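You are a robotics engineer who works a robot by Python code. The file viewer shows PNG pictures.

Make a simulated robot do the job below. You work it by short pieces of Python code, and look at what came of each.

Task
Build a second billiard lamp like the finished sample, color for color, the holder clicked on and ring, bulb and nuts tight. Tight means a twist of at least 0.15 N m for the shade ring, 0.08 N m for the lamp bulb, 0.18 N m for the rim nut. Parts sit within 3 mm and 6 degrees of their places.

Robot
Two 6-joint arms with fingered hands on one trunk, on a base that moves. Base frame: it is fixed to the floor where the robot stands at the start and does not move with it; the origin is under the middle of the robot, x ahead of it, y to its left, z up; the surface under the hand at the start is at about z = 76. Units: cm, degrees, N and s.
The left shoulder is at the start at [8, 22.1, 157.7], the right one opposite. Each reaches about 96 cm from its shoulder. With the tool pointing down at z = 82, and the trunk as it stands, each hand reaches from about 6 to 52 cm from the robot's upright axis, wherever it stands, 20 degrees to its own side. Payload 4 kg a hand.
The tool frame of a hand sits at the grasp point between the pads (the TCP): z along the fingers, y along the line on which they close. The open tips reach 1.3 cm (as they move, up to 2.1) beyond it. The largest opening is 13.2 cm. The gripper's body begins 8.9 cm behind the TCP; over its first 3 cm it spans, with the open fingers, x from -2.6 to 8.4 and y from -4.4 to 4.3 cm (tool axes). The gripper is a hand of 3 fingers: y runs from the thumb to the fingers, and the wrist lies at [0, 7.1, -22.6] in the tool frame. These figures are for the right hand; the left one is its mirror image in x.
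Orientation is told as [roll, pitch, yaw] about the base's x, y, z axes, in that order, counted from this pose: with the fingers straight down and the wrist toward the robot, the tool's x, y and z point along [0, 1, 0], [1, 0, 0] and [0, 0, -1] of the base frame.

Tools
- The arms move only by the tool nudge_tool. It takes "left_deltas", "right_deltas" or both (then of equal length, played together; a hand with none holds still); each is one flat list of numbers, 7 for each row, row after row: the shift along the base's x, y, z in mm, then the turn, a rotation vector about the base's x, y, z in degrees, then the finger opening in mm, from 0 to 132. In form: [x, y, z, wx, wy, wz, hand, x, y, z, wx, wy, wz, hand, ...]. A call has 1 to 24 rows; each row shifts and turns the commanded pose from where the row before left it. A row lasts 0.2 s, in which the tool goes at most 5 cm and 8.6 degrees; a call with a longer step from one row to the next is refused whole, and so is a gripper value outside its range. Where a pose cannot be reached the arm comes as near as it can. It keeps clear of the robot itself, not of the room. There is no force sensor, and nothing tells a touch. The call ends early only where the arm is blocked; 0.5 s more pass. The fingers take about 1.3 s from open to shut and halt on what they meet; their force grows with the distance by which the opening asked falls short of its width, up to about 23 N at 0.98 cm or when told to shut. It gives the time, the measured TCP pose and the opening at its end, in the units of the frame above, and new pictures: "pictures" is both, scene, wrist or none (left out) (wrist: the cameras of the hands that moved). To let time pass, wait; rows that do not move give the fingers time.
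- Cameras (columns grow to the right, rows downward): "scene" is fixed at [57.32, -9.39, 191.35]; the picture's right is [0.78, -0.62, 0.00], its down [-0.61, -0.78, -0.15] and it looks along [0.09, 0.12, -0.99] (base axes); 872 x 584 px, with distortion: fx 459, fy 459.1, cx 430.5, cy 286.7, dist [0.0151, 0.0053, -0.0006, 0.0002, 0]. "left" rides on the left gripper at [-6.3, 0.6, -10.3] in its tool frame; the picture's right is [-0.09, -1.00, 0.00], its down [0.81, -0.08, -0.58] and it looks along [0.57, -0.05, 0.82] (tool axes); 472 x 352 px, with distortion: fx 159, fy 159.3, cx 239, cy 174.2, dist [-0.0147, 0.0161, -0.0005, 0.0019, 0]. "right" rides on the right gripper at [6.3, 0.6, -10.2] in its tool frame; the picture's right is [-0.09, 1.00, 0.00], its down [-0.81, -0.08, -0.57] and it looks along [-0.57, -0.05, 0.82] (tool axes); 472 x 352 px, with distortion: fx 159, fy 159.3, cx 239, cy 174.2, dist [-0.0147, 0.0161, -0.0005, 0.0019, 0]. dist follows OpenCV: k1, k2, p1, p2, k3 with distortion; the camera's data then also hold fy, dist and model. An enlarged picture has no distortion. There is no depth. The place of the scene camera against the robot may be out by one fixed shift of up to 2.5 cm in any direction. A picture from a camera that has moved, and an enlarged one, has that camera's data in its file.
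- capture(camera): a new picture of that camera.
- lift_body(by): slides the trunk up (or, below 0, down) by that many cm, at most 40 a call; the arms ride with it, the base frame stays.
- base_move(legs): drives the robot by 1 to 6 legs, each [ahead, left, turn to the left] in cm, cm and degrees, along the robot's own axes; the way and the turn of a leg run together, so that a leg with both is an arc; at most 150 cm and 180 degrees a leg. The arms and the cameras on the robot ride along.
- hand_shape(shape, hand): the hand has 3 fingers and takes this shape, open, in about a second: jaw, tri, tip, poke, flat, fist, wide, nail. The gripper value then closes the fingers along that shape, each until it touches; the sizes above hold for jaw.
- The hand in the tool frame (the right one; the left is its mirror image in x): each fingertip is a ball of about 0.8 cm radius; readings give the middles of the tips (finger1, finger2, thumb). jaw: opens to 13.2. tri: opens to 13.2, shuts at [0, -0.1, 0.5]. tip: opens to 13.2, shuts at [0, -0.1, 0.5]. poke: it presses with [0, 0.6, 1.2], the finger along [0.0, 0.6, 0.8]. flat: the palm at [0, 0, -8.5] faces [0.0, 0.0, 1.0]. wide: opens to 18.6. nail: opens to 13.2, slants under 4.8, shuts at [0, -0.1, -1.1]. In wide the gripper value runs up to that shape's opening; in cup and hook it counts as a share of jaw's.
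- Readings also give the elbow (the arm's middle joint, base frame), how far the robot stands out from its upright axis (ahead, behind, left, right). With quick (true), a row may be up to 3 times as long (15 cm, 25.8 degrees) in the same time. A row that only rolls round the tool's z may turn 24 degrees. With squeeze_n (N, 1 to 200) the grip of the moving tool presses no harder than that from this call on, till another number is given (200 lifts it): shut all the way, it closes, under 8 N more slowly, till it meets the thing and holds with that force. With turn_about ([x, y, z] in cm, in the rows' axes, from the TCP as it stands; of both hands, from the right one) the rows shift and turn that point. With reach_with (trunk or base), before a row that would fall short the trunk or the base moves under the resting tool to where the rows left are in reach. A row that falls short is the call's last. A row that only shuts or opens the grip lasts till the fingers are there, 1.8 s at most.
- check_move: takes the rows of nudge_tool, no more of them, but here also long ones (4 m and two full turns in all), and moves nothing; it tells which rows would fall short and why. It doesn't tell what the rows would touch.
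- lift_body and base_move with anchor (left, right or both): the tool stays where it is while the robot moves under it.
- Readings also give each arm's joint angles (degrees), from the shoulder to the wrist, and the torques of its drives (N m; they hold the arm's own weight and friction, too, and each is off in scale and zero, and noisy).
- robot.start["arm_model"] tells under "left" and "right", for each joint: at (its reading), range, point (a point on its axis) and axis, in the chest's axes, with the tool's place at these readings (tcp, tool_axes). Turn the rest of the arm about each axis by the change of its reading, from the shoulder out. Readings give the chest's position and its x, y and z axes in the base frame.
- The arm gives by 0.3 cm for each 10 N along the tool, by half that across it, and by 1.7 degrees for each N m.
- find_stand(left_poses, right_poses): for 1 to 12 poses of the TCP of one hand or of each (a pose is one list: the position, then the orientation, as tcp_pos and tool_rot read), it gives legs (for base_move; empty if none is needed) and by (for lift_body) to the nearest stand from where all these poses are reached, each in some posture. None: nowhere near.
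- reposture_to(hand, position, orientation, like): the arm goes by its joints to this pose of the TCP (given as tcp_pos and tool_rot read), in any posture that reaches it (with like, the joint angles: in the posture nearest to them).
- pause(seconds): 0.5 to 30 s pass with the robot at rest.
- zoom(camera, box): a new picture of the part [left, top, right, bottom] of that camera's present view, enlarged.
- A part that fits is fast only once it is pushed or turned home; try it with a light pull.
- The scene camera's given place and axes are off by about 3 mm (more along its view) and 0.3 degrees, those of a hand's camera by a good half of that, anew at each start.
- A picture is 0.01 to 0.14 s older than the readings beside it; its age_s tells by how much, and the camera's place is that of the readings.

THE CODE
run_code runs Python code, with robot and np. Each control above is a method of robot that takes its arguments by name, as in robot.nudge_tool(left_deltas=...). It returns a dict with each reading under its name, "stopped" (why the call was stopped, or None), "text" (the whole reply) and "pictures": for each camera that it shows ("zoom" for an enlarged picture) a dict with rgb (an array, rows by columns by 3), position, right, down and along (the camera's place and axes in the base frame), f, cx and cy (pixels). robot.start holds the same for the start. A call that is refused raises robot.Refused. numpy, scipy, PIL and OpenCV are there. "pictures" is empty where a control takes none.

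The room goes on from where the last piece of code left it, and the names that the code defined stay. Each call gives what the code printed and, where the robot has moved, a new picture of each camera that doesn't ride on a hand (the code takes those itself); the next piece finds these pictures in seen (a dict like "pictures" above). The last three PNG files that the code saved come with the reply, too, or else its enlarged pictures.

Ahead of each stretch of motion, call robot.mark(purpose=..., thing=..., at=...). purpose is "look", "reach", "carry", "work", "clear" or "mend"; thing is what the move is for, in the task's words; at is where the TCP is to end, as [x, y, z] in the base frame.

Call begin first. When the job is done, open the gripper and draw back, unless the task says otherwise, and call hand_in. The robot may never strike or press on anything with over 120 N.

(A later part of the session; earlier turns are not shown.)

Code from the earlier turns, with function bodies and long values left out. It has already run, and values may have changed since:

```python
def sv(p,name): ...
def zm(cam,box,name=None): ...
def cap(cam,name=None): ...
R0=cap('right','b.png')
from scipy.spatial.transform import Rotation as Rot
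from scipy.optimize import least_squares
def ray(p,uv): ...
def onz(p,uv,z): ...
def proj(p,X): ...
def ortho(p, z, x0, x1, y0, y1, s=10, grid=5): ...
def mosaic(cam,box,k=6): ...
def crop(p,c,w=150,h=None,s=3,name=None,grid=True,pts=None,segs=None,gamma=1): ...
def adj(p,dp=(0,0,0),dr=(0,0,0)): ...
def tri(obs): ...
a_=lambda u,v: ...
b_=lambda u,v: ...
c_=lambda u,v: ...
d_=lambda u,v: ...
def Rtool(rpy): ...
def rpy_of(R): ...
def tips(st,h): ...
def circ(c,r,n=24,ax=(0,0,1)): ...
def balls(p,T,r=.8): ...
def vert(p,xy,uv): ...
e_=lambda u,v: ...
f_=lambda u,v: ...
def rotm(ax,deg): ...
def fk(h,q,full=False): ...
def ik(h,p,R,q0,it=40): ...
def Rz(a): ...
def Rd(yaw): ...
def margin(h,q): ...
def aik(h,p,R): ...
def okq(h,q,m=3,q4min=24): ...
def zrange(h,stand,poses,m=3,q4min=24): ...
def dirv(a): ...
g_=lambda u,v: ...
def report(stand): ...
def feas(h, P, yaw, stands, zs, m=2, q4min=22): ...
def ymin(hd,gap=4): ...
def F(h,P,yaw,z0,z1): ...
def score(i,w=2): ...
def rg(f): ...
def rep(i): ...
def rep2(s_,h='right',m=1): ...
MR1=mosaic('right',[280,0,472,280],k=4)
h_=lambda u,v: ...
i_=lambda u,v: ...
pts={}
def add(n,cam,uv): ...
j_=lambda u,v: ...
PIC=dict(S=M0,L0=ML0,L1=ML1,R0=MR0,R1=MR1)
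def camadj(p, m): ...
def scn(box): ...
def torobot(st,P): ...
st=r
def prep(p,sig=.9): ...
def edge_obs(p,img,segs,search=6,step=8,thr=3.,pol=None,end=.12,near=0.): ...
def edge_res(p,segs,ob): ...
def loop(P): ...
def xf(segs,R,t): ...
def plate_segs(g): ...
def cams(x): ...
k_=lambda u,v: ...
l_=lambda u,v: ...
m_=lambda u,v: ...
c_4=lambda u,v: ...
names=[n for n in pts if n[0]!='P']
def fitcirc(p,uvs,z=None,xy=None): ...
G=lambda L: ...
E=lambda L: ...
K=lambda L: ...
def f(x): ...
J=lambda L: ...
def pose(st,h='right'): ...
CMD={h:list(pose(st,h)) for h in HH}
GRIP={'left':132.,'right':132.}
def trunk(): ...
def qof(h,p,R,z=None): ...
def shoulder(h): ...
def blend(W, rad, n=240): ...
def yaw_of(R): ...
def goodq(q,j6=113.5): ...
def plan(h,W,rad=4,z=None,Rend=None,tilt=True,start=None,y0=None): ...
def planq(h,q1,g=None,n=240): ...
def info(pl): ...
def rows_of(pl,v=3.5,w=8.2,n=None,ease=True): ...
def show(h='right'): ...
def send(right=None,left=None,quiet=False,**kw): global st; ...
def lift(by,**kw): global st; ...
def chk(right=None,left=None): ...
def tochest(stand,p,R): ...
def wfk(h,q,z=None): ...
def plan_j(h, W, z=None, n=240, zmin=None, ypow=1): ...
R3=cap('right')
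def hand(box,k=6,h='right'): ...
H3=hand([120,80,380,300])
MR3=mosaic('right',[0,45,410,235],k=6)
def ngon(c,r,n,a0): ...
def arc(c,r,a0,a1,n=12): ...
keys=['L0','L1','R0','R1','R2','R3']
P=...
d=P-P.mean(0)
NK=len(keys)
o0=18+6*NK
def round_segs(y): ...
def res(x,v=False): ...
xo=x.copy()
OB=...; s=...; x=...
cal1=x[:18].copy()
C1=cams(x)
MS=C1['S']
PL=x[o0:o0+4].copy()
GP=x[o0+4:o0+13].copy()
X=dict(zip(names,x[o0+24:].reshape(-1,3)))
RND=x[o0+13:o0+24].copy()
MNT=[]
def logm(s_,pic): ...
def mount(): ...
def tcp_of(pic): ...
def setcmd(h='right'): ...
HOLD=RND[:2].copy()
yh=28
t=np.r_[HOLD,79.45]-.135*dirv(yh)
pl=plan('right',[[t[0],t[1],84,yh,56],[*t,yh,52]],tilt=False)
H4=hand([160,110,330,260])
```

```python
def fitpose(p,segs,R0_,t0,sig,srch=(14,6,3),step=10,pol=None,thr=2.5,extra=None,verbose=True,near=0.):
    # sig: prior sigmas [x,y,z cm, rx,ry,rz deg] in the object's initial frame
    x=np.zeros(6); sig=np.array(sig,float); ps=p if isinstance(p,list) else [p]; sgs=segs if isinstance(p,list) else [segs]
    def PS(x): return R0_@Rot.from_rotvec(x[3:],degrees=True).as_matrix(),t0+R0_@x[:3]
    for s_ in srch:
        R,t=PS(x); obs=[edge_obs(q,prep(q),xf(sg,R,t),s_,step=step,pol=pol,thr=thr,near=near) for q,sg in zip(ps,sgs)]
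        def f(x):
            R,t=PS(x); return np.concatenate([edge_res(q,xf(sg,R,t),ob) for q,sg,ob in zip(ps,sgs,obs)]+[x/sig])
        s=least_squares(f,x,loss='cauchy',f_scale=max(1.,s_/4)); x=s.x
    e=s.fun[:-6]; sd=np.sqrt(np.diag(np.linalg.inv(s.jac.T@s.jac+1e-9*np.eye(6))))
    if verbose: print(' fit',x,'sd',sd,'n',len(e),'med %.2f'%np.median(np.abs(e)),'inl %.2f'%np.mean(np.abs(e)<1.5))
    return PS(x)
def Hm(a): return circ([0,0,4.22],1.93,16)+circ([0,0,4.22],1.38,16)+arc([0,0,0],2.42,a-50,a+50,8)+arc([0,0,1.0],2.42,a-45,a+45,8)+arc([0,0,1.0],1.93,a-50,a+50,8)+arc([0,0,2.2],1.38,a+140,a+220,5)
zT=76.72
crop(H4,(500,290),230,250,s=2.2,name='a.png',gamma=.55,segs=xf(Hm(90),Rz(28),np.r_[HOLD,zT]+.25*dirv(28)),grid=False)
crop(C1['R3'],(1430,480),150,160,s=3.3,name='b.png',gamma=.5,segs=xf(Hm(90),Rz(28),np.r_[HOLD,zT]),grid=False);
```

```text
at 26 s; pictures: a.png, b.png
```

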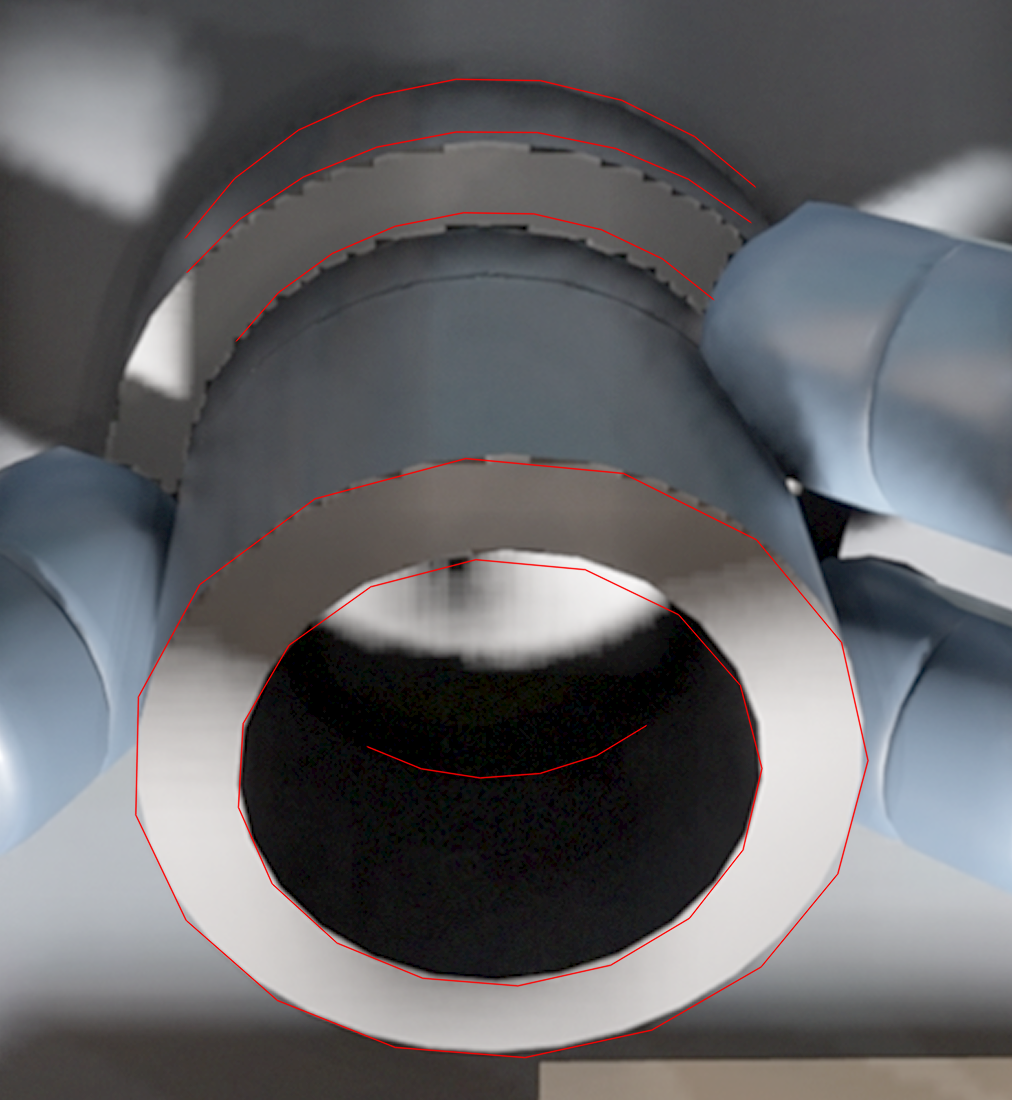

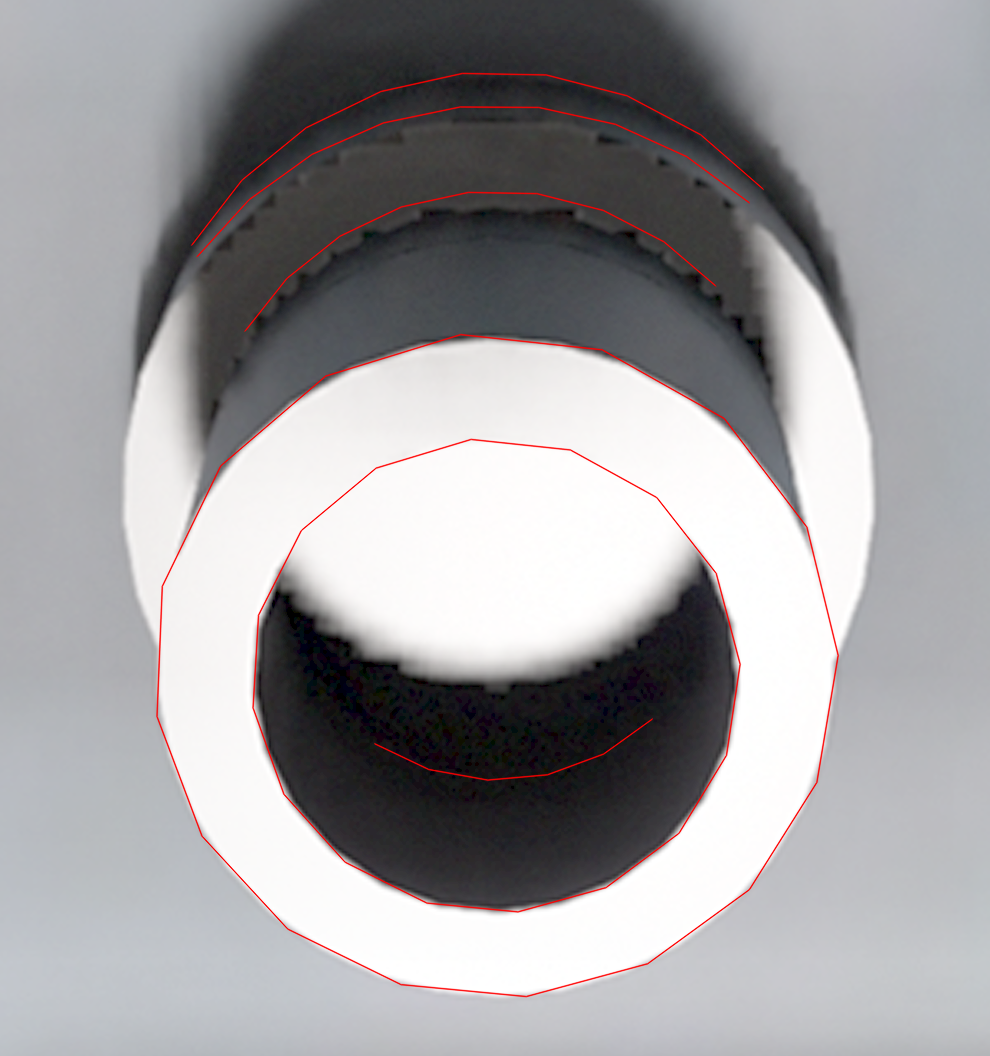

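```python
def Hm(a,d=(4.24,1.92,1.38,2.4,1.25)):
    ht,ro,ri,rf,hf=d
    return circ([0,0,ht],ro,32)+circ([0,0,ht],ri,32)+arc([0,0,0],rf,a-45,a+45,8)+arc([0,0,hf],rf,a-85,a+45,12)+arc([0,0,hf],ro,a-50,a+50,10)
def fitpar(views,fn,x0,sig,srch=(6,3),step=10,thr=2.5,verbose=True):
    x=np.array(x0,float); x0=x.copy(); sig=np.array(sig,float)
    for s_ in srch:
        obs=[edge_obs(q,prep(q),fn(x,i),s_,step=step,thr=thr) for i,q in enumerate(views)]
        f=lambda x:np.concatenate([edge_res(q,fn(x,i),ob) for i,(q,ob) in enumerate(zip(views,obs))]+[(x-x0)/sig])
        s=least_squares(f,x,loss='cauchy',f_scale=max(1.,s_/4)); x=s.x
    e=s.fun[:-len(x)]
    if verbose: print(' par',x.round(3).tolist(),'sd',np.sqrt(np.diag(np.linalg.inv(s.jac.T@s.jac))).round(3).tolist(),'n',len(e),'med %.2f'%np.median(np.abs(e)),'inl %.2f'%np.mean(np.abs(e)<1.5))
    return x
def fn(x,i):
    S=Hm(118,x[2:]) if i==0 else circ([0,0,x[2]],x[3],32)+circ([0,0,x[2]],x[4],32)+arc([0,0,0],x[5],160,280,10)+arc([0,0,x[6]],x[5],160,300,10)+arc([0,0,x[6]],x[3],170,270,10)
    return xf(S,np.eye(3),np.r_[x[:2],zT])
y=fitpar([C1['R3'],MS],fn,[*HOLD,4.24,1.92,1.38,2.4,1.25],[.2]*7,srch=(4,3)); HD_=y[2:]
R_,t_=fitpose(H4,Hm(90,HD_),Rz(28),np.r_[HOLD,zT]+.25*dirv(28),[.5,.5,.3,4,4,.01],srch=(6,3))
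crop(H4,(500,290),230,250,s=2.2,name='a.png',gamma=.55,segs=xf(Hm(90,HD_),R_,t_),grid=False);
```

```text
par [105.463, 26.825, 4.234, 1.907, 1.364, 2.409, 1.267] sd [0.004, 0.004, 0.011, 0.003, 0.004, 0.008, 0.03] n 167 med 0.20 inl 0.97
 fit [-0.11  0.01 -0.02 -0.32  1.63 -0.  ] sd [0.01 0.01 0.01 0.09 0.14 0.01] n 127 med 0.28 inl 0.89
at 26 s; pictures: a.png
```

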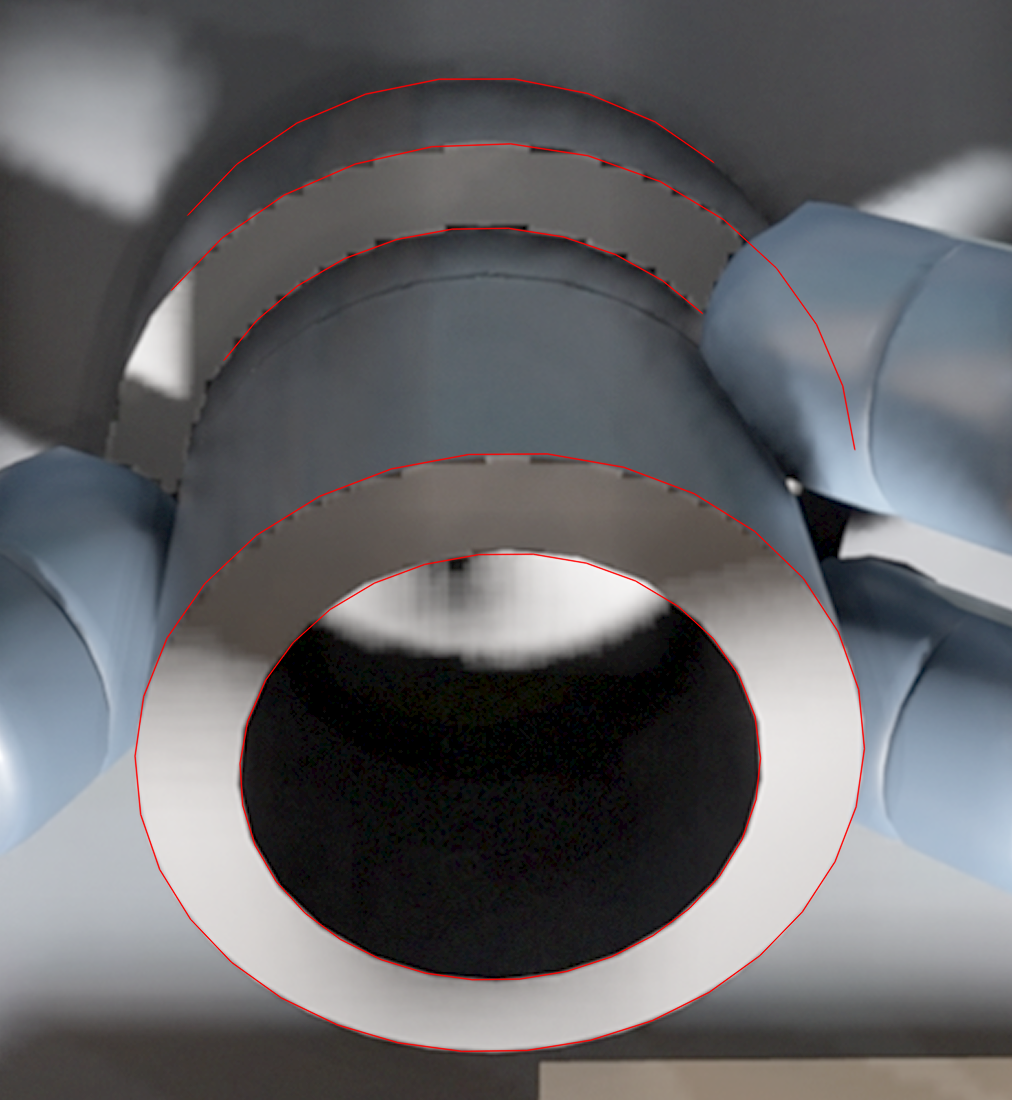

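```python
def goal_for(Ro,to,Rd_,td,h='right'):
    # TCP pose that brings the held thing from (Ro,to) to (Rd_,td)
    D=Rd_@Ro.T; return td+D@(CMD[h][0]-to),D@CMD[h][1]
def upright(Ro,dyaw=0):
    z=Ro[:,2]; ax=np.cross(z,[0,0,1]); s=np.linalg.norm(ax)
    return Rz(dyaw)@(Rot.from_rotvec(ax/max(s,1e-12)*np.arcsin(s)).as_matrix())@Ro
def uv(u,v,z=0): return np.r_[PL[:2],0]+Rz(PL[3])@[u,v,z]
def incam(p,R,t):
    C=np.array([p['right'],p['down'],p['along']]).T; return C.T@R,C.T@(t-p['position'])
def fromcam(p,R,t):
    C=np.array([p['right'],p['down'],p['along']]).T; return C@R,C@t+p['position']
OBJ=incam(H4,R_,t_)
pg,Rg=goal_for(R_,t_,upright(R_),np.r_[PL[:2],81.0]); print(pg,rpy_of(Rg))
p0=CMD['right'][0]
pl=plan('right',[[p0[0],p0[1],89,28,20],[*uv(8,7,89),28,20],[pg[0],pg[1],87,28,20],[*pg,28,20]],rad=[0,3,5,3,0],Rend=Rg,tilt=False); info(pl)
robot.mark(purpose='carry',thing='holder',at=[PL[0],PL[1],81.6])
send(rows_of(pl,v=3))
H5=hand([60,10,420,260],k=5)
PS_=plate_segs(GP)
Rp,tp=fitpose(H5,PS_,Rz(PL[3]),PL[:3],[.15,.15,.15,.15,.15,.3],step=14)
R_,t_=fitpose(H5,Hm(90,HD_),*fromcam(H5,*OBJ),[.2,.2,.2,2,2,.01],srch=(6,3))
print(tp,t_,R_[:,2])
crop(H5,(900,625),900,625,s=.7,name='a.png',segs=xf(PS_,Rp,tp)+xf(Hm(90,HD_),R_,t_)+circ(tp+[0,0,.8],.55),grid=False);
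```

```text
[81.95  9.27 83.74] [ 0.32 -1.63 28.  ]
right out of reach 0 tilt 0 qmin [ -40.    2.   44.  -38. -110.  -88.] qmax [ -3.  24.  91. -31. -84. -48.] jump 0.7
t 30.3 right [81.79  9.51 83.76] [0.4, -1.8, 28.2] w 3.13 | dev [-0.16  0.24  0.02] [ 0.15 -0.11  0.21] | trunk 151.15 q [ -2.8  10.1  72.2 -38.5 -83.8 -86. ] tq [-1.   12.79  7.26 -0.23 -0.07  0.08]
 fit [-0.07 -0.04  0.11  0.09  0.05 -0.08] sd [0.   0.   0.   0.04 0.03 0.02] n 218 med 0.39 inl 0.84
 fit [-0.02  0.04 -0.06  1.33  0.78  0.  ] sd [0.01 0.01 0.01 0.09 0.15 0.01] n 108 med 0.32 inl 0.93
[82.21  9.39 79.01] [81.91  9.43 81.12] [ 0.02 -0.02  1.  ]
at 30 s; pictures: scene, a.png
```

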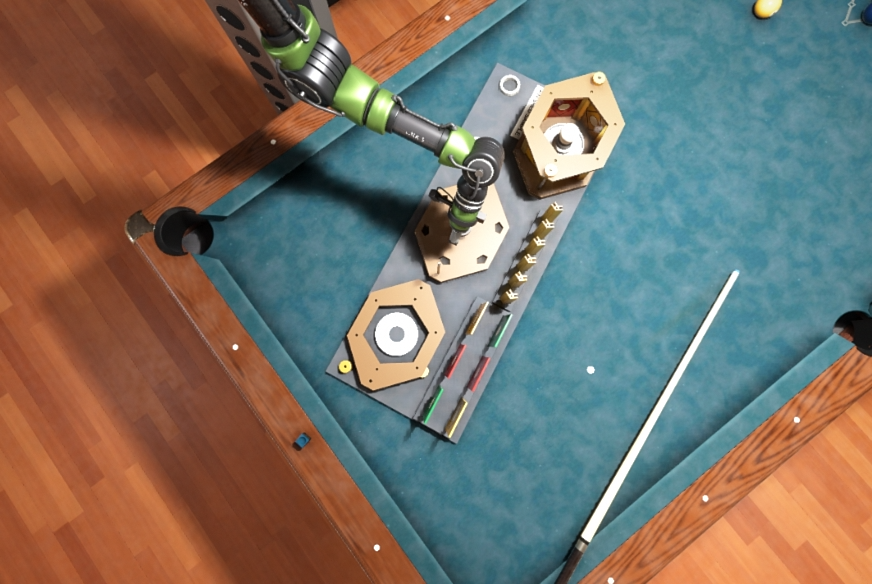

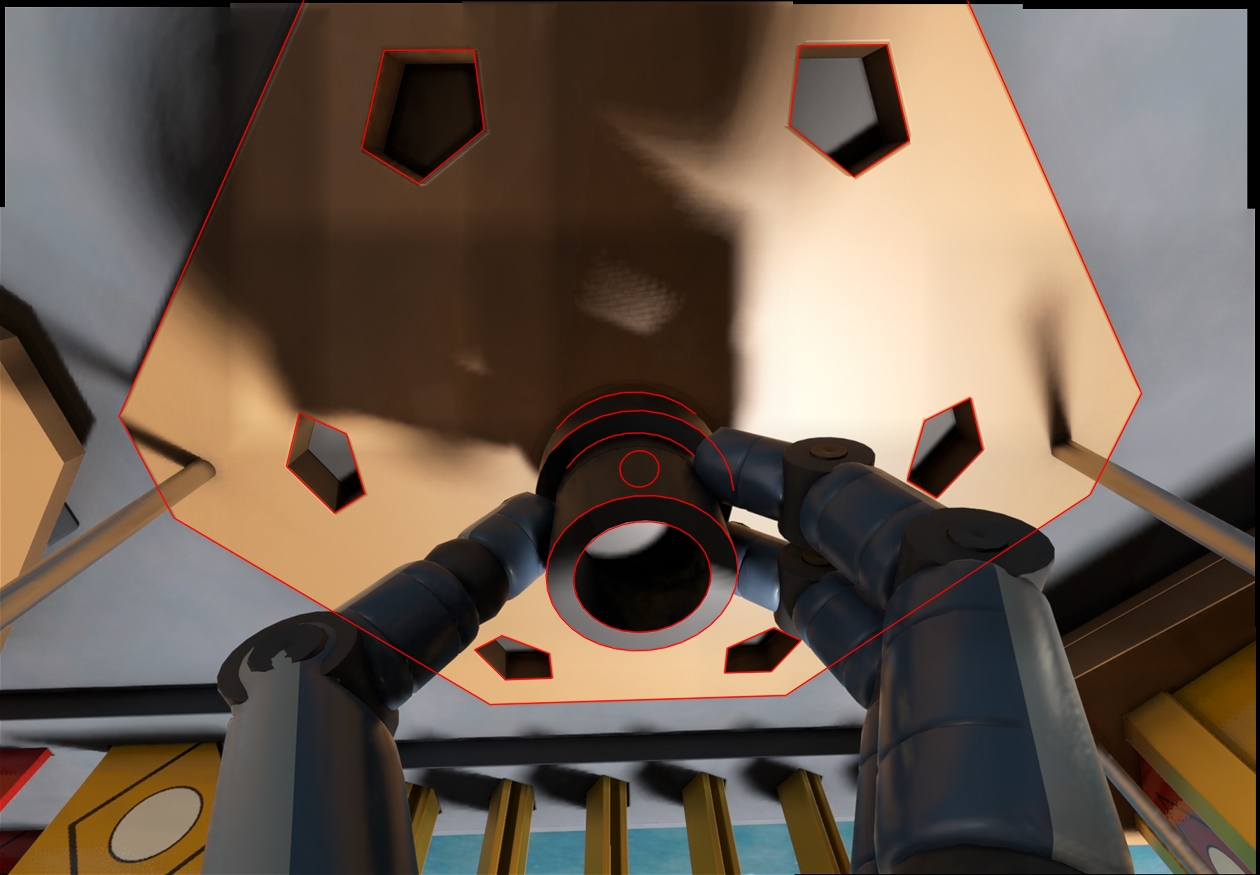

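```python
def moveto(pg,Rg,via=None,v=1.5,w=8.2,g=None,rad=.5,h='right',n=None,**kw):
    y0=yaw_of(CMD[h][1]); rd=np.degrees(np.arctan2(*(CMD[h][0]-shoulder(h))[[1,0]])); y0=rd+(y0-rd+180)%360-180
    y1=y0+(yaw_of(Rg)-y0+180)%360-180; g=GRIP[h] if g is None else g
    pl=plan(h,[[*pg,y1,g]] if via is None else [[*via,y1,g],[*pg,y1,g]],rad=rad,Rend=Rg,tilt=False)
    if via is not None:   # finish the turn by the via point
        k=np.argmin(np.linalg.norm(pl['P']-via,axis=1)); Ra=CMD[h][1]; rv=Rot.from_matrix(Rg@Ra.T).as_rotvec()
        pl['R']=[Rot.from_rotvec(rv*min(1,i/max(k,1))).as_matrix()@Ra for i in range(len(pl['P']))]
    send(**{h:rows_of(pl,v=v,w=w,n=n)},**kw)
def look_holder(name='a.png',box=[100,60,380,260]):
    global OBJ
    H=hand(box,k=5)
    Rp,tp=fitpose(H,PS_,Rz(PL[3]),PL[:3],[.15,.15,.15,.15,.15,.3],step=14)
    R_,t_=fitpose(H,Hm(90,HD_),*fromcam(H,*OBJ),[.2,.2,.3,2,2,.01],srch=(12,6,3)); OBJ=incam(H,R_,t_)
    print('plate',tp,'holder rel',t_-tp,'lean',np.degrees(R_[:2,2]))
    crop(H,proj(H,t_+[0,0,2]),450,330,s=1.2,name=name,gamma=.6,segs=xf(PS_,Rp,tp)+xf(Hm(90,HD_),R_,t_),grid=False)
    return H,Rp,tp,R_,t_
pg,Rg=goal_for(R_,t_,upright(R_),tp+[0,0,.45])
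robot.mark(purpose='carry',thing='holder',at=list(pg))
moveto(pg,Rg,via=pg+[0,0,1.0],v=.5)
H,Rp,tp,R_,t_=look_holder()
```

```text
t 31.8 right [82.1   9.32 82.24] [-1.1, -2.4, 28.2] w 3.13 | dev [-0.09  0.05  0.16] [ 0.13 -0.1   0.16] | trunk 151.16 q [ -2.8  10.2  69.6 -38.2 -80.4 -83.4] tq [-2.12 11.82  6.28  0.32  0.26  0.25]
 fit [0.03 0.03 0.07 0.   0.03 0.01] sd [0.01 0.01 0.01 0.05 0.07 0.05] n 111 med 0.24 inl 0.95
 fit [-0.05  0.14 -0.01  3.57  1.24  0.  ] sd [0.01 0.01 0.01 0.1  0.17 0.01] n 105 med 0.38 inl 0.95
plate [82.26  9.5  78.98] holder rel [ 0.01 -0.03  0.61] lean [ 1.34 -1.57]
at 32 s; pictures: scene, a.png
```

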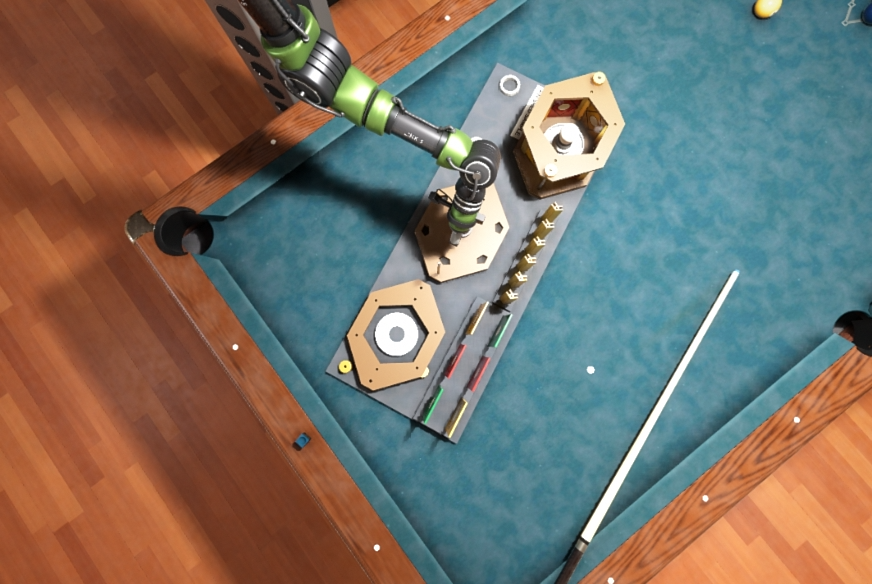

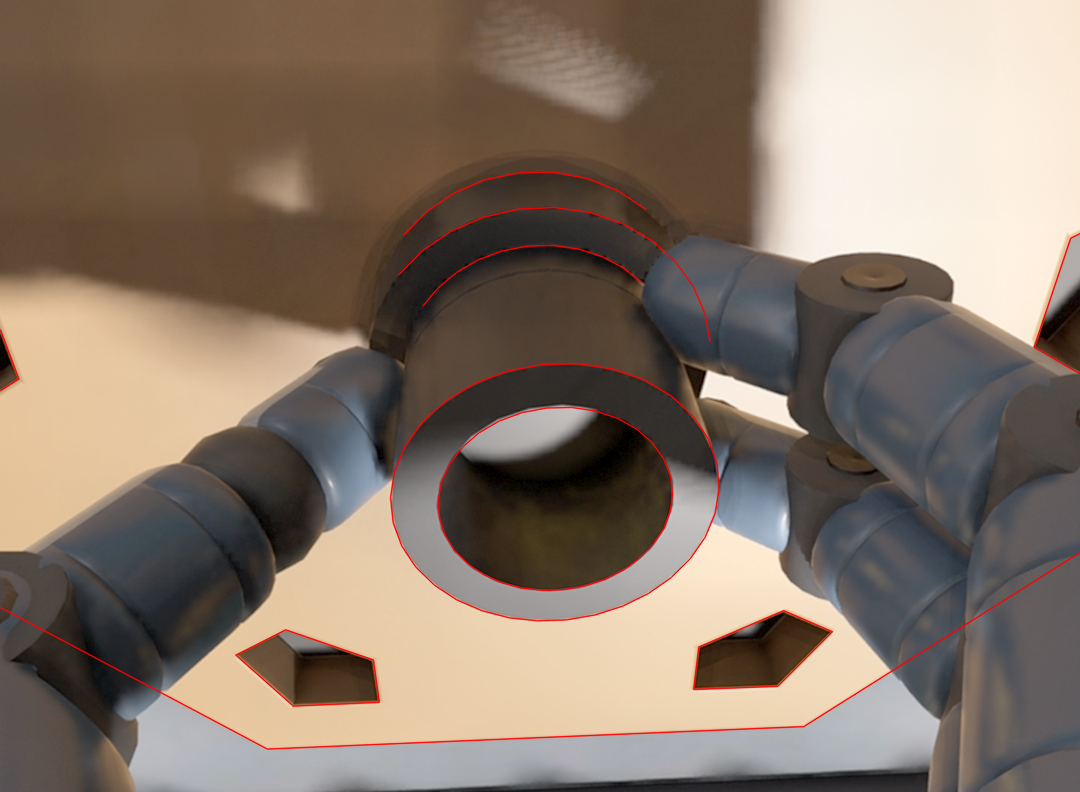

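```python
pg,Rg=goal_for(R_,t_,upright(R_),tp+[0,0,-.6])
robot.mark(purpose='work',thing='holder',at=list(pg))
moveto(pg,Rg,v=.3)
print(st['right_fingertips'])
H,Rp,tp,R_,t_=look_holder()
```

```text
t 33.4 right [82.13  9.38 81.55] [-2.9, -3.0, 28.4] w 3.26 | dev [0.01 0.01 0.68] [ 0.4  -0.13  0.28] | trunk 151.21 q [ -2.4   9.6  69.1 -37.9 -78.  -82.2] tq [-1.74  8.9   4.09  1.08  1.31  0.63]
[[1.2, 2.4, 0.55], [-1.15, 2.31, 0.57], [0.03, -2.22, 0.21]]
 fit [-0.02 -0.02  0.05 -0.03  0.04  0.01] sd [0.01 0.01 0.01 0.04 0.06 0.05] n 110 med 0.18 inl 0.96
 fit [0.03 0.06 0.1  1.05 1.4  0.  ] sd [0.01 0.01 0.01 0.1  0.16 0.01] n 111 med 0.43 inl 0.94
plate [82.24  9.43 78.96] holder rel [-0.01 -0.02  0.03] lean [ 1.84 -0.64]
at 33 s; pictures: scene, a.png
```

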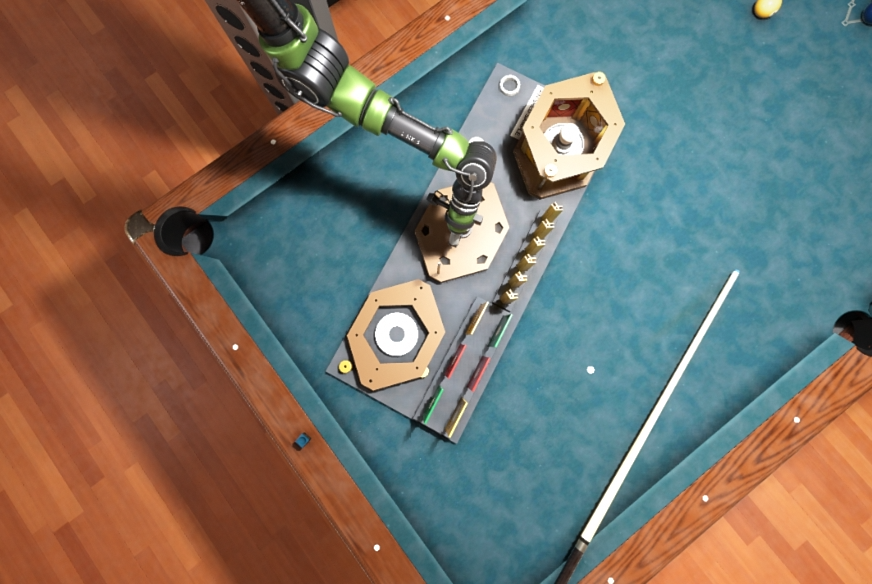

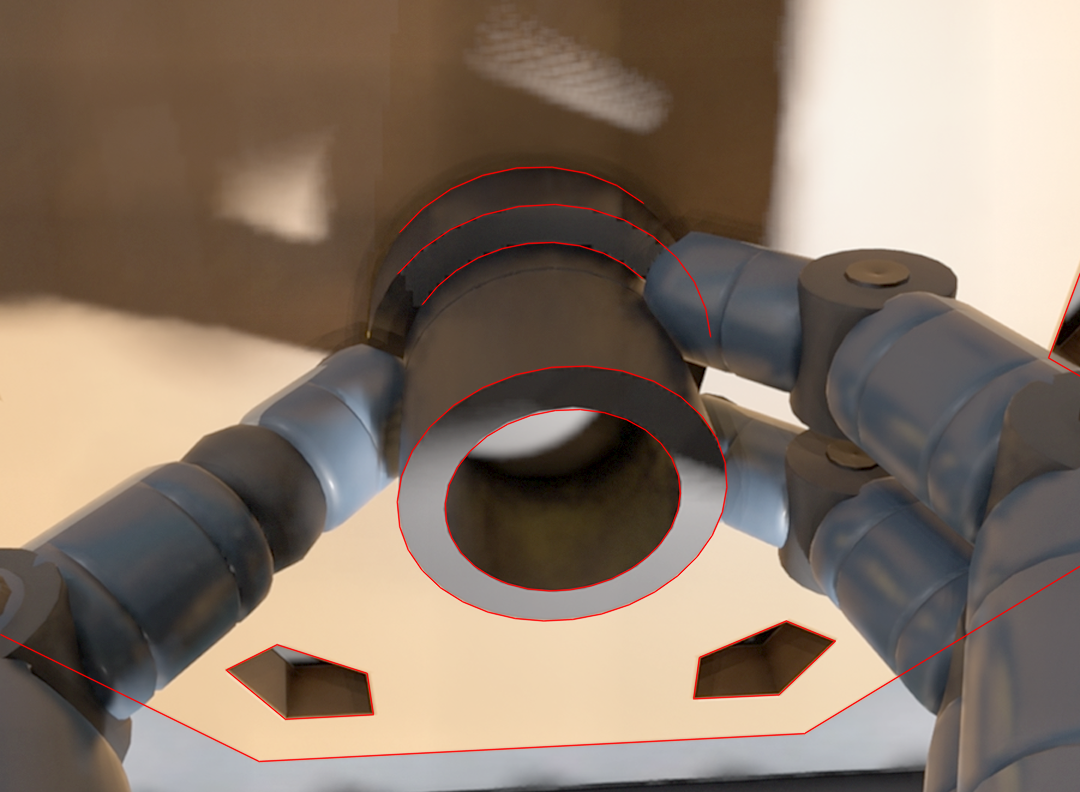

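```python
send([[0,0,3.5,0,0,0,20],[0,0,3,0,0,0,20],[0,0,2.5,0,0,0,20]])
print(st['right_fingertips'])
H,Rp,tp,R_,t_=look_holder()
```

```text
t 34.3 right [82.08  9.41 81.59] [-2.8, -3.0, 28.4] w 3.23 | dev [-0.04  0.04 -0.18] [ 0.48 -0.09  0.29] | trunk 151.21 q [ -2.4   9.1  70.1 -37.8 -78.3 -82.5] tq [-1.66 13.89  9.2  -0.15  0.04  0.17]
[[1.2, 2.4, 0.55], [-1.15, 2.31, 0.57], [0.03, -2.22, 0.21]]
 fit [ 0.06 -0.1   0.1  -0.07 -0.08 -0.  ] sd [0.01 0.01 0.01 0.04 0.07 0.05] n 109 med 0.23 inl 0.96
 fit [ 0.01 -0.01 -0.07 -0.04 -0.09  0.  ] sd [0.01 0.01 0.01 0.1  0.15 0.01] n 109 med 0.40 inl 0.94
plate [82.35  9.39 79.  ] holder rel [-0.   -0.02  0.03] lean [ 1.52 -0.7 ]
at 34 s; pictures: scene, a.png
```

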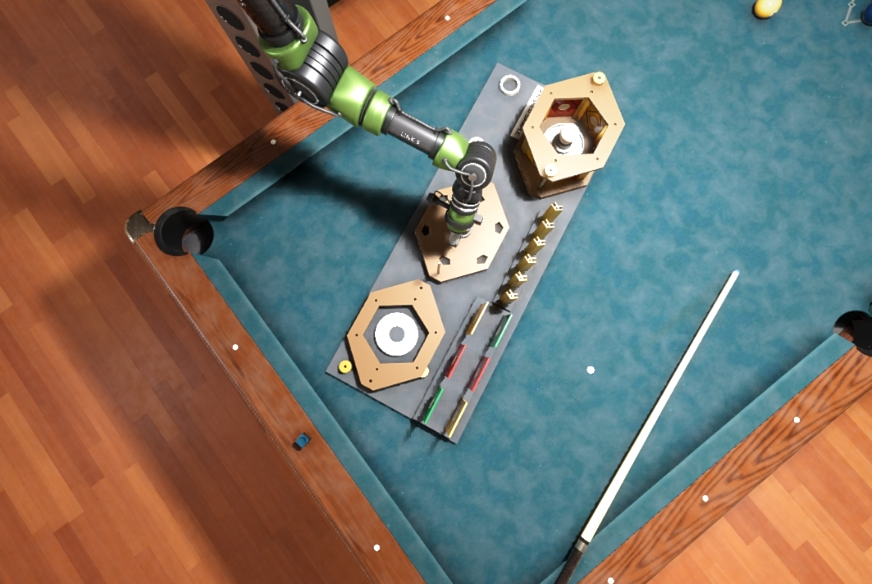

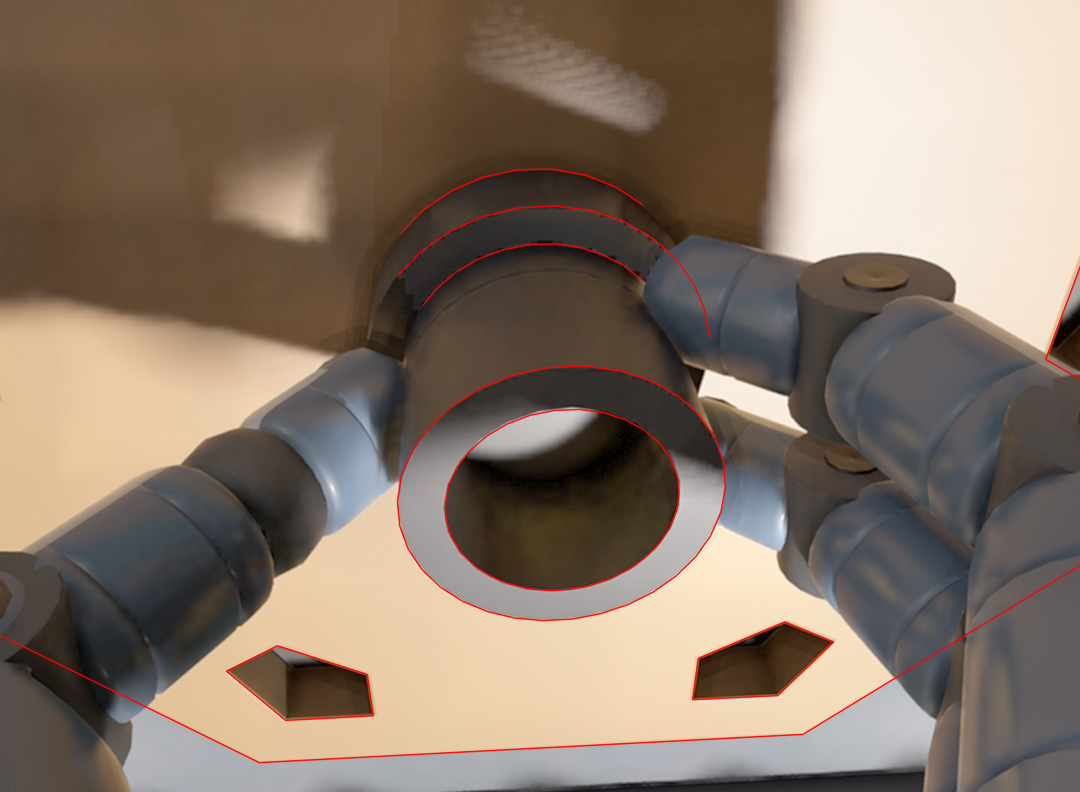

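```python
def intool(p,uvs,x):
    tp_,R=tcp_of(camadj(p,-cal1[12:18])); d=ray(p,uvs)@R; o=R.T@(p['position']-tp_); return o+d*((x-o[0])/d[:,0])[:,None]
mr1=camadj(MR1,cal1[12:18])
for xx in(2.0,2.2):
    print('13.2',intool(mr1,[h_(442,830),i_(540,285)],xx).ravel())
    print('6.2',intool(H3,[(1195,322),(1447,478)],xx).ravel())
    print('3.1',intool(H5,[(828/.7,452/.7),(979/.7,538/.7)],xx).ravel())
print('3.1 outline PIP',intool(H5,[(902/.7,550/.7),(1054/.7,556/.7)],2.1).ravel(),'DIP',intool(H5,[(784/.7,450/.7),(874/.7,458/.7)],2.0).ravel())
print('thumb PIP 3.1',intool(H5,[(283/.7,650/.7)],1.0).ravel())
P=onz(MS,E([(283,479),(408,252),(665,243),(801,462),(678,693),(416,702)]),79.13); c=P.mean(0); print(c,np.linalg.norm(P-c,axis=1))
crop(camadj(MR3,cal1[12:18]),(1850,750),450,350,s=1.2,name='a.png',gamma=.6);
```

```text
13.2 [ 2.    6.88 -1.53  2.    5.85 -4.57]
6.2 [ 2.    5.35 -0.41  2.    5.89 -3.9 ]
3.1 [ 2.    3.74 -0.95  2.    4.81 -4.09]
13.2 [ 2.2   6.59 -1.95  2.2   5.6  -4.84]
6.2 [ 2.2   5.13 -0.88  2.2   5.64 -4.2 ]
3.1 [ 2.2   3.59 -1.39  2.2   4.6  -4.39]
3.1 outline PIP [ 2.1   3.67 -4.38  2.1   5.33 -4.76] DIP [ 2.    3.01 -0.69  2.    4.41 -1.37]
thumb PIP 3.1 [ 1.   -5.25 -4.18]
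[53.54 -0.94 79.13] [7.97 7.98 7.98 7.99 7.98 7.98]
at 34 s; pictures: a.png
```

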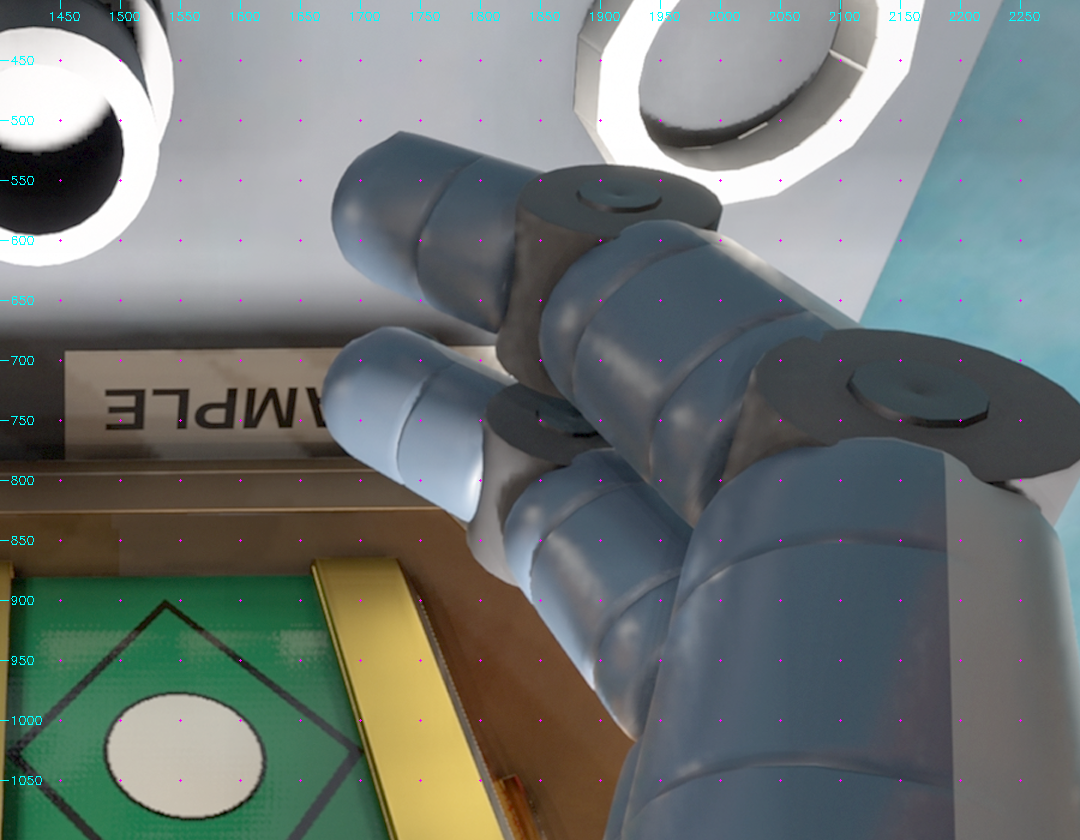

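```python
robot.mark(purpose='reach',thing='reflector',at=[53.55,-.94,78.2])
p0=CMD['right'][0].copy()
send([[0,0,-1.5,0,0,0,36],[0,0,0,0,0,0,48]],quiet=True)
RC=np.array([53.55,-.93])
pl=plan('right',[[p0[0],p0[1],87,28,56],[p0[0]-3,p0[1]-1,95,27,70],[*uv(-20,0,95),24,108],[*RC,90,23.5,108],[*RC,83.5,23.5,108]],rad=4,tilt=False); info(pl)
send(rows_of(pl,v=3.8))
print(st['right_fingertips'])
H6=hand([60,60,430,300],k=4); crop(H6,(740,480),740,480,s=.9,name='a.png',gamma=.8,segs=balls(H6,tips(st,'right'))+circ([*RC,77.92],5.21))
p=scn([325,285,470,382]); crop(p,(436,292),436,292,s=1.3,name='b.png',gamma=.8,segs=balls(p,tips(st,'right')))
p=scn([390,180,535,277]); crop(p,(436,292),200,200,s=2.4,name='c.png',gamma=.7,segs=xf(Hm(200,HD_),np.eye(3),PL[:3]));
```

```text
right out of reach 0 tilt 0 qmin [  -3.    7.   56.  -39.  -94. -115.] qmax [ 33.  21.  95. -35. -60. -82.] jump 0.6
t 39.4 right [53.38 -1.06 83.36] [-0.1, -0.4, 23.8] w 10.84 | dev [-0.17 -0.13 -0.14] [ 0.07 -0.41  0.3 ] | trunk 151.33 q [  33.3   21.8   54.7  -38.9  -58.9 -106.9] tq [-1.41 15.35  7.64 -0.06 -0.02  0.12]
[[1.25, 6.0, 0.61], [-1.23, 6.1, 0.6], [0.0, -6.27, 0.43]]
at 39 s; pictures: scene, a.png, b.png, c.png
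```

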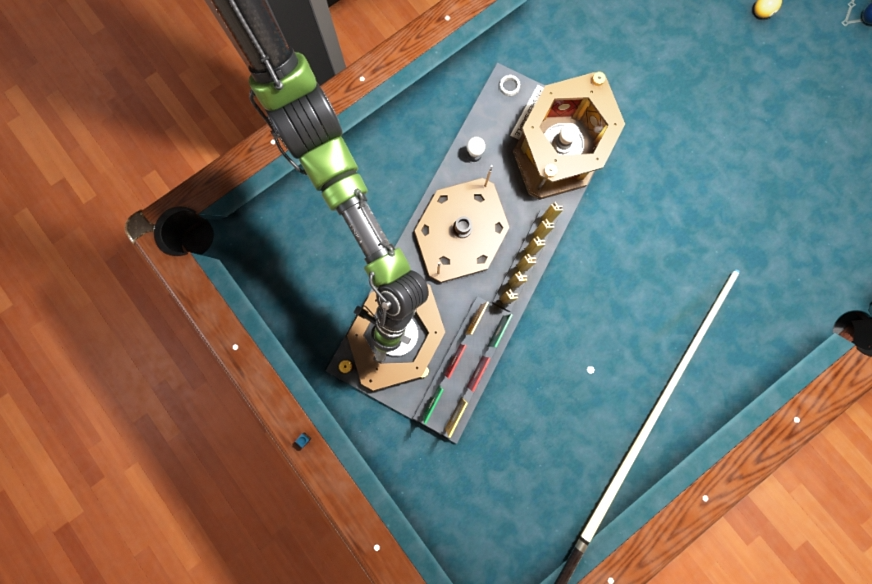

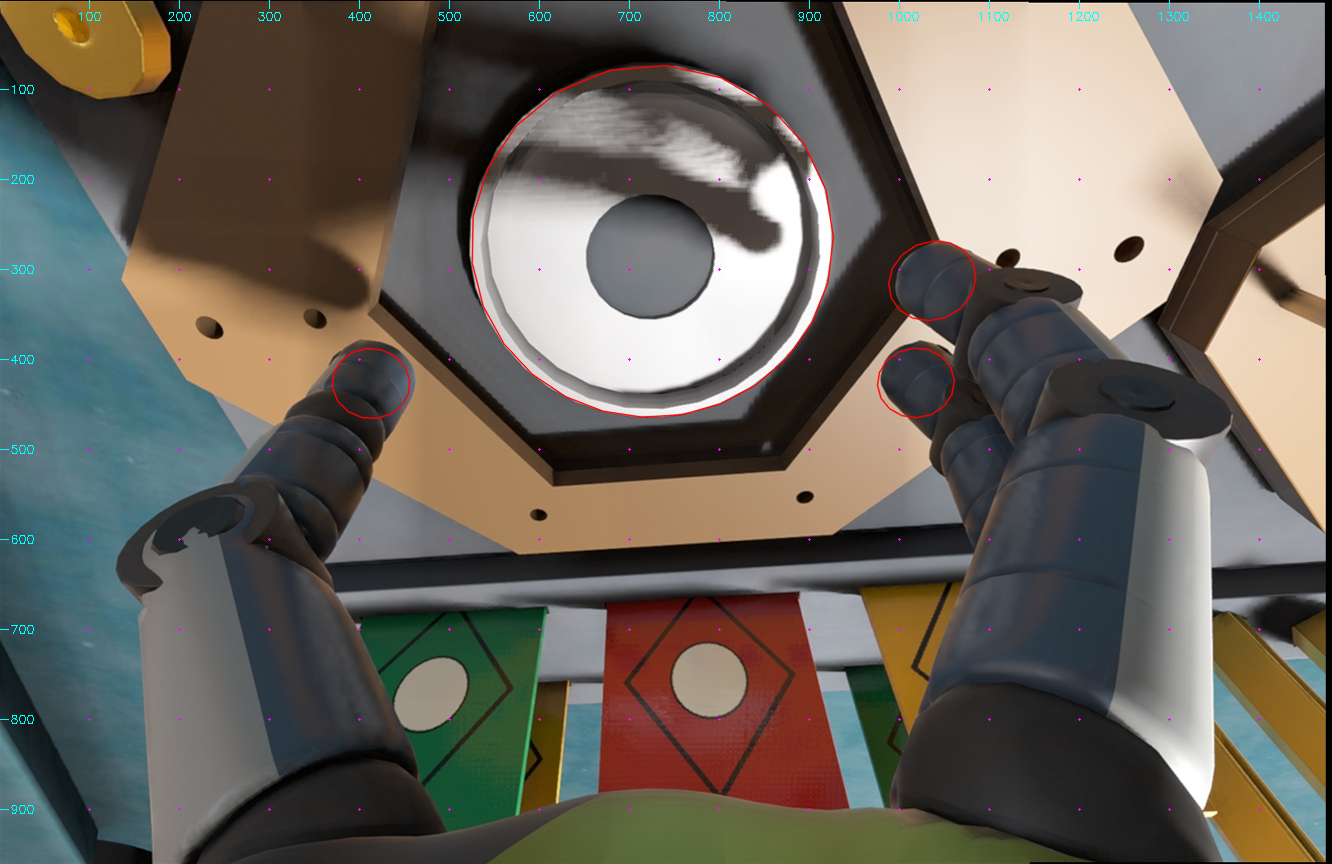

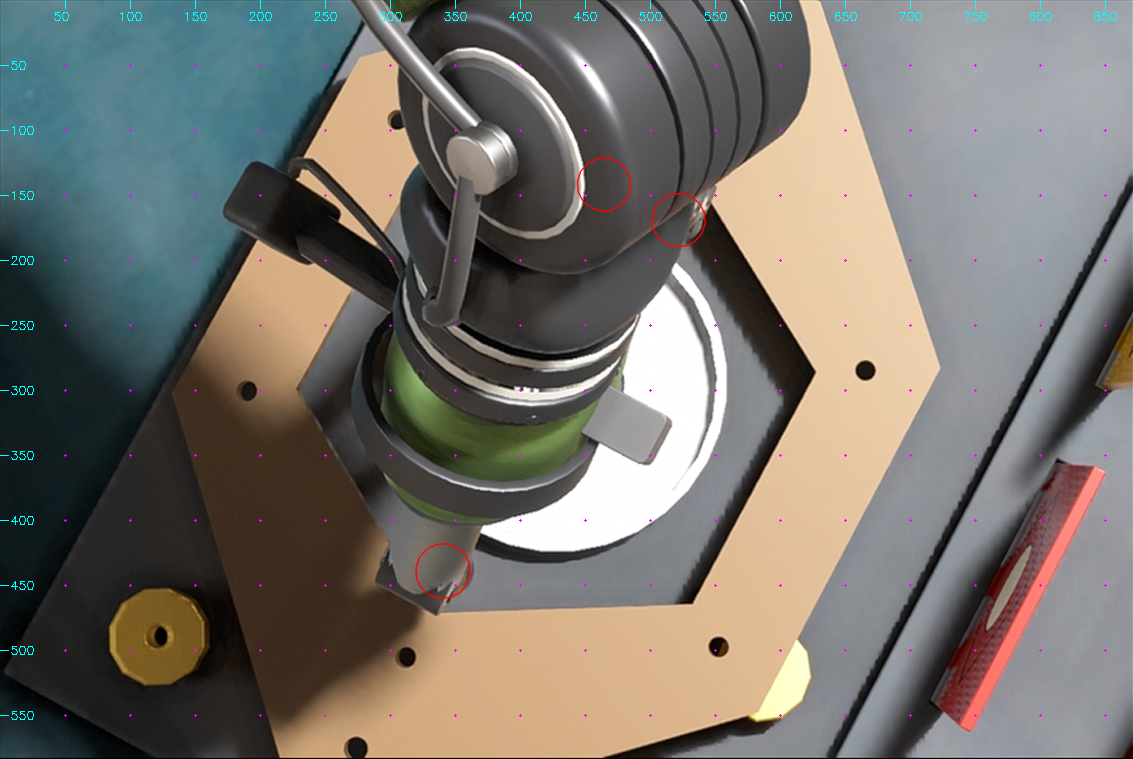

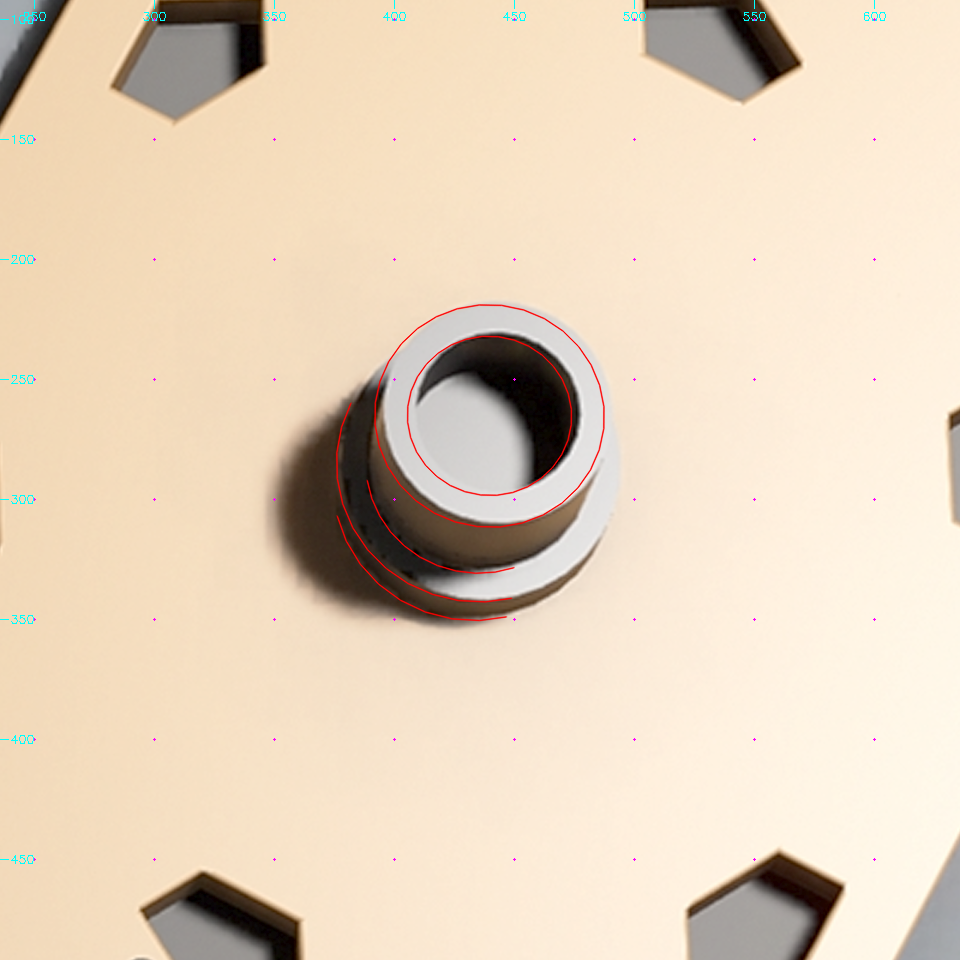

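```python
for xx in(1.9,2.0,2.2): print(xx,intool(H6,[(1026/.9,284/.9),(1137/.9,390/.9),(1082/.9,292/.9),(976/.9,280/.9)],xx).ravel())
def rim_segs():
    S=ngon([0,0,0],7.98,6,0)+loop([(14.2,1.58,0),(5.89,10.21,0),(-5.89,10.21,0),(-14.2,1.58,0),(-14.2,-1.58,0),(-5.89,-10.21,0),(5.89,-10.21,0),(14.2,-1.58,0)])
    return S
Rr,tr=fitpose(H6,rim_segs(),Rz(23.55),np.array([53.54,-.94,79.13]),[.15,.15,.15,.15,.15,.3],step=14)
def fn(x,i): return circ([x[0],x[1],x[2]],5.21,32)+circ([x[0],x[1],x[3]],x[4],24)+circ([x[0],x[1],x[2]],x[5],32)+arc([x[0],x[1],x[3]],x[6],220,360,12)
y=fitpar([H6],fn,[*RC,77.92,77,1.97,4.86,4.86],[.2,.2,.1,.1,.02,.05,.2])
print(tr,tcp_of(camadj(H6,-cal1[12:18]))[0])
crop(H6,(1050,330),250,200,s=2.4,name='a.png',gamma=.6,segs=fn(y,0)); crop(H6,(400,480),250,200,s=2.4,name='b.png',gamma=.6);
```

```text
1.9 [ 1.9   6.54 -1.3   1.9   6.16 -4.53  1.9   7.17 -1.78  1.9   5.87 -0.98]
2.0 [ 2.    6.4  -1.51  2.    6.03 -4.67  2.    7.02 -1.97  2.    5.75 -1.19]
2.2 [ 2.2   6.13 -1.93  2.2   5.77 -4.94  2.2   6.71 -2.37  2.2   5.51 -1.62]
 fit [-0.03  0.05  0.11 -0.18  0.01 -0.06] sd [0.   0.01 0.   0.09 0.04 0.04] n 154 med 0.13 inl 0.99
 par [53.499, -0.917, 77.938, 77.026, 1.972, 4.876, 4.901] sd [0.003, 0.004, 0.01, 0.024, 0.006, 0.005, 0.015] n 187 med 0.22 inl 0.95
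[53.49 -0.9  79.24] [53.43 -0.96 83.5 ]
at 39 s; pictures: a.png, b.png
```

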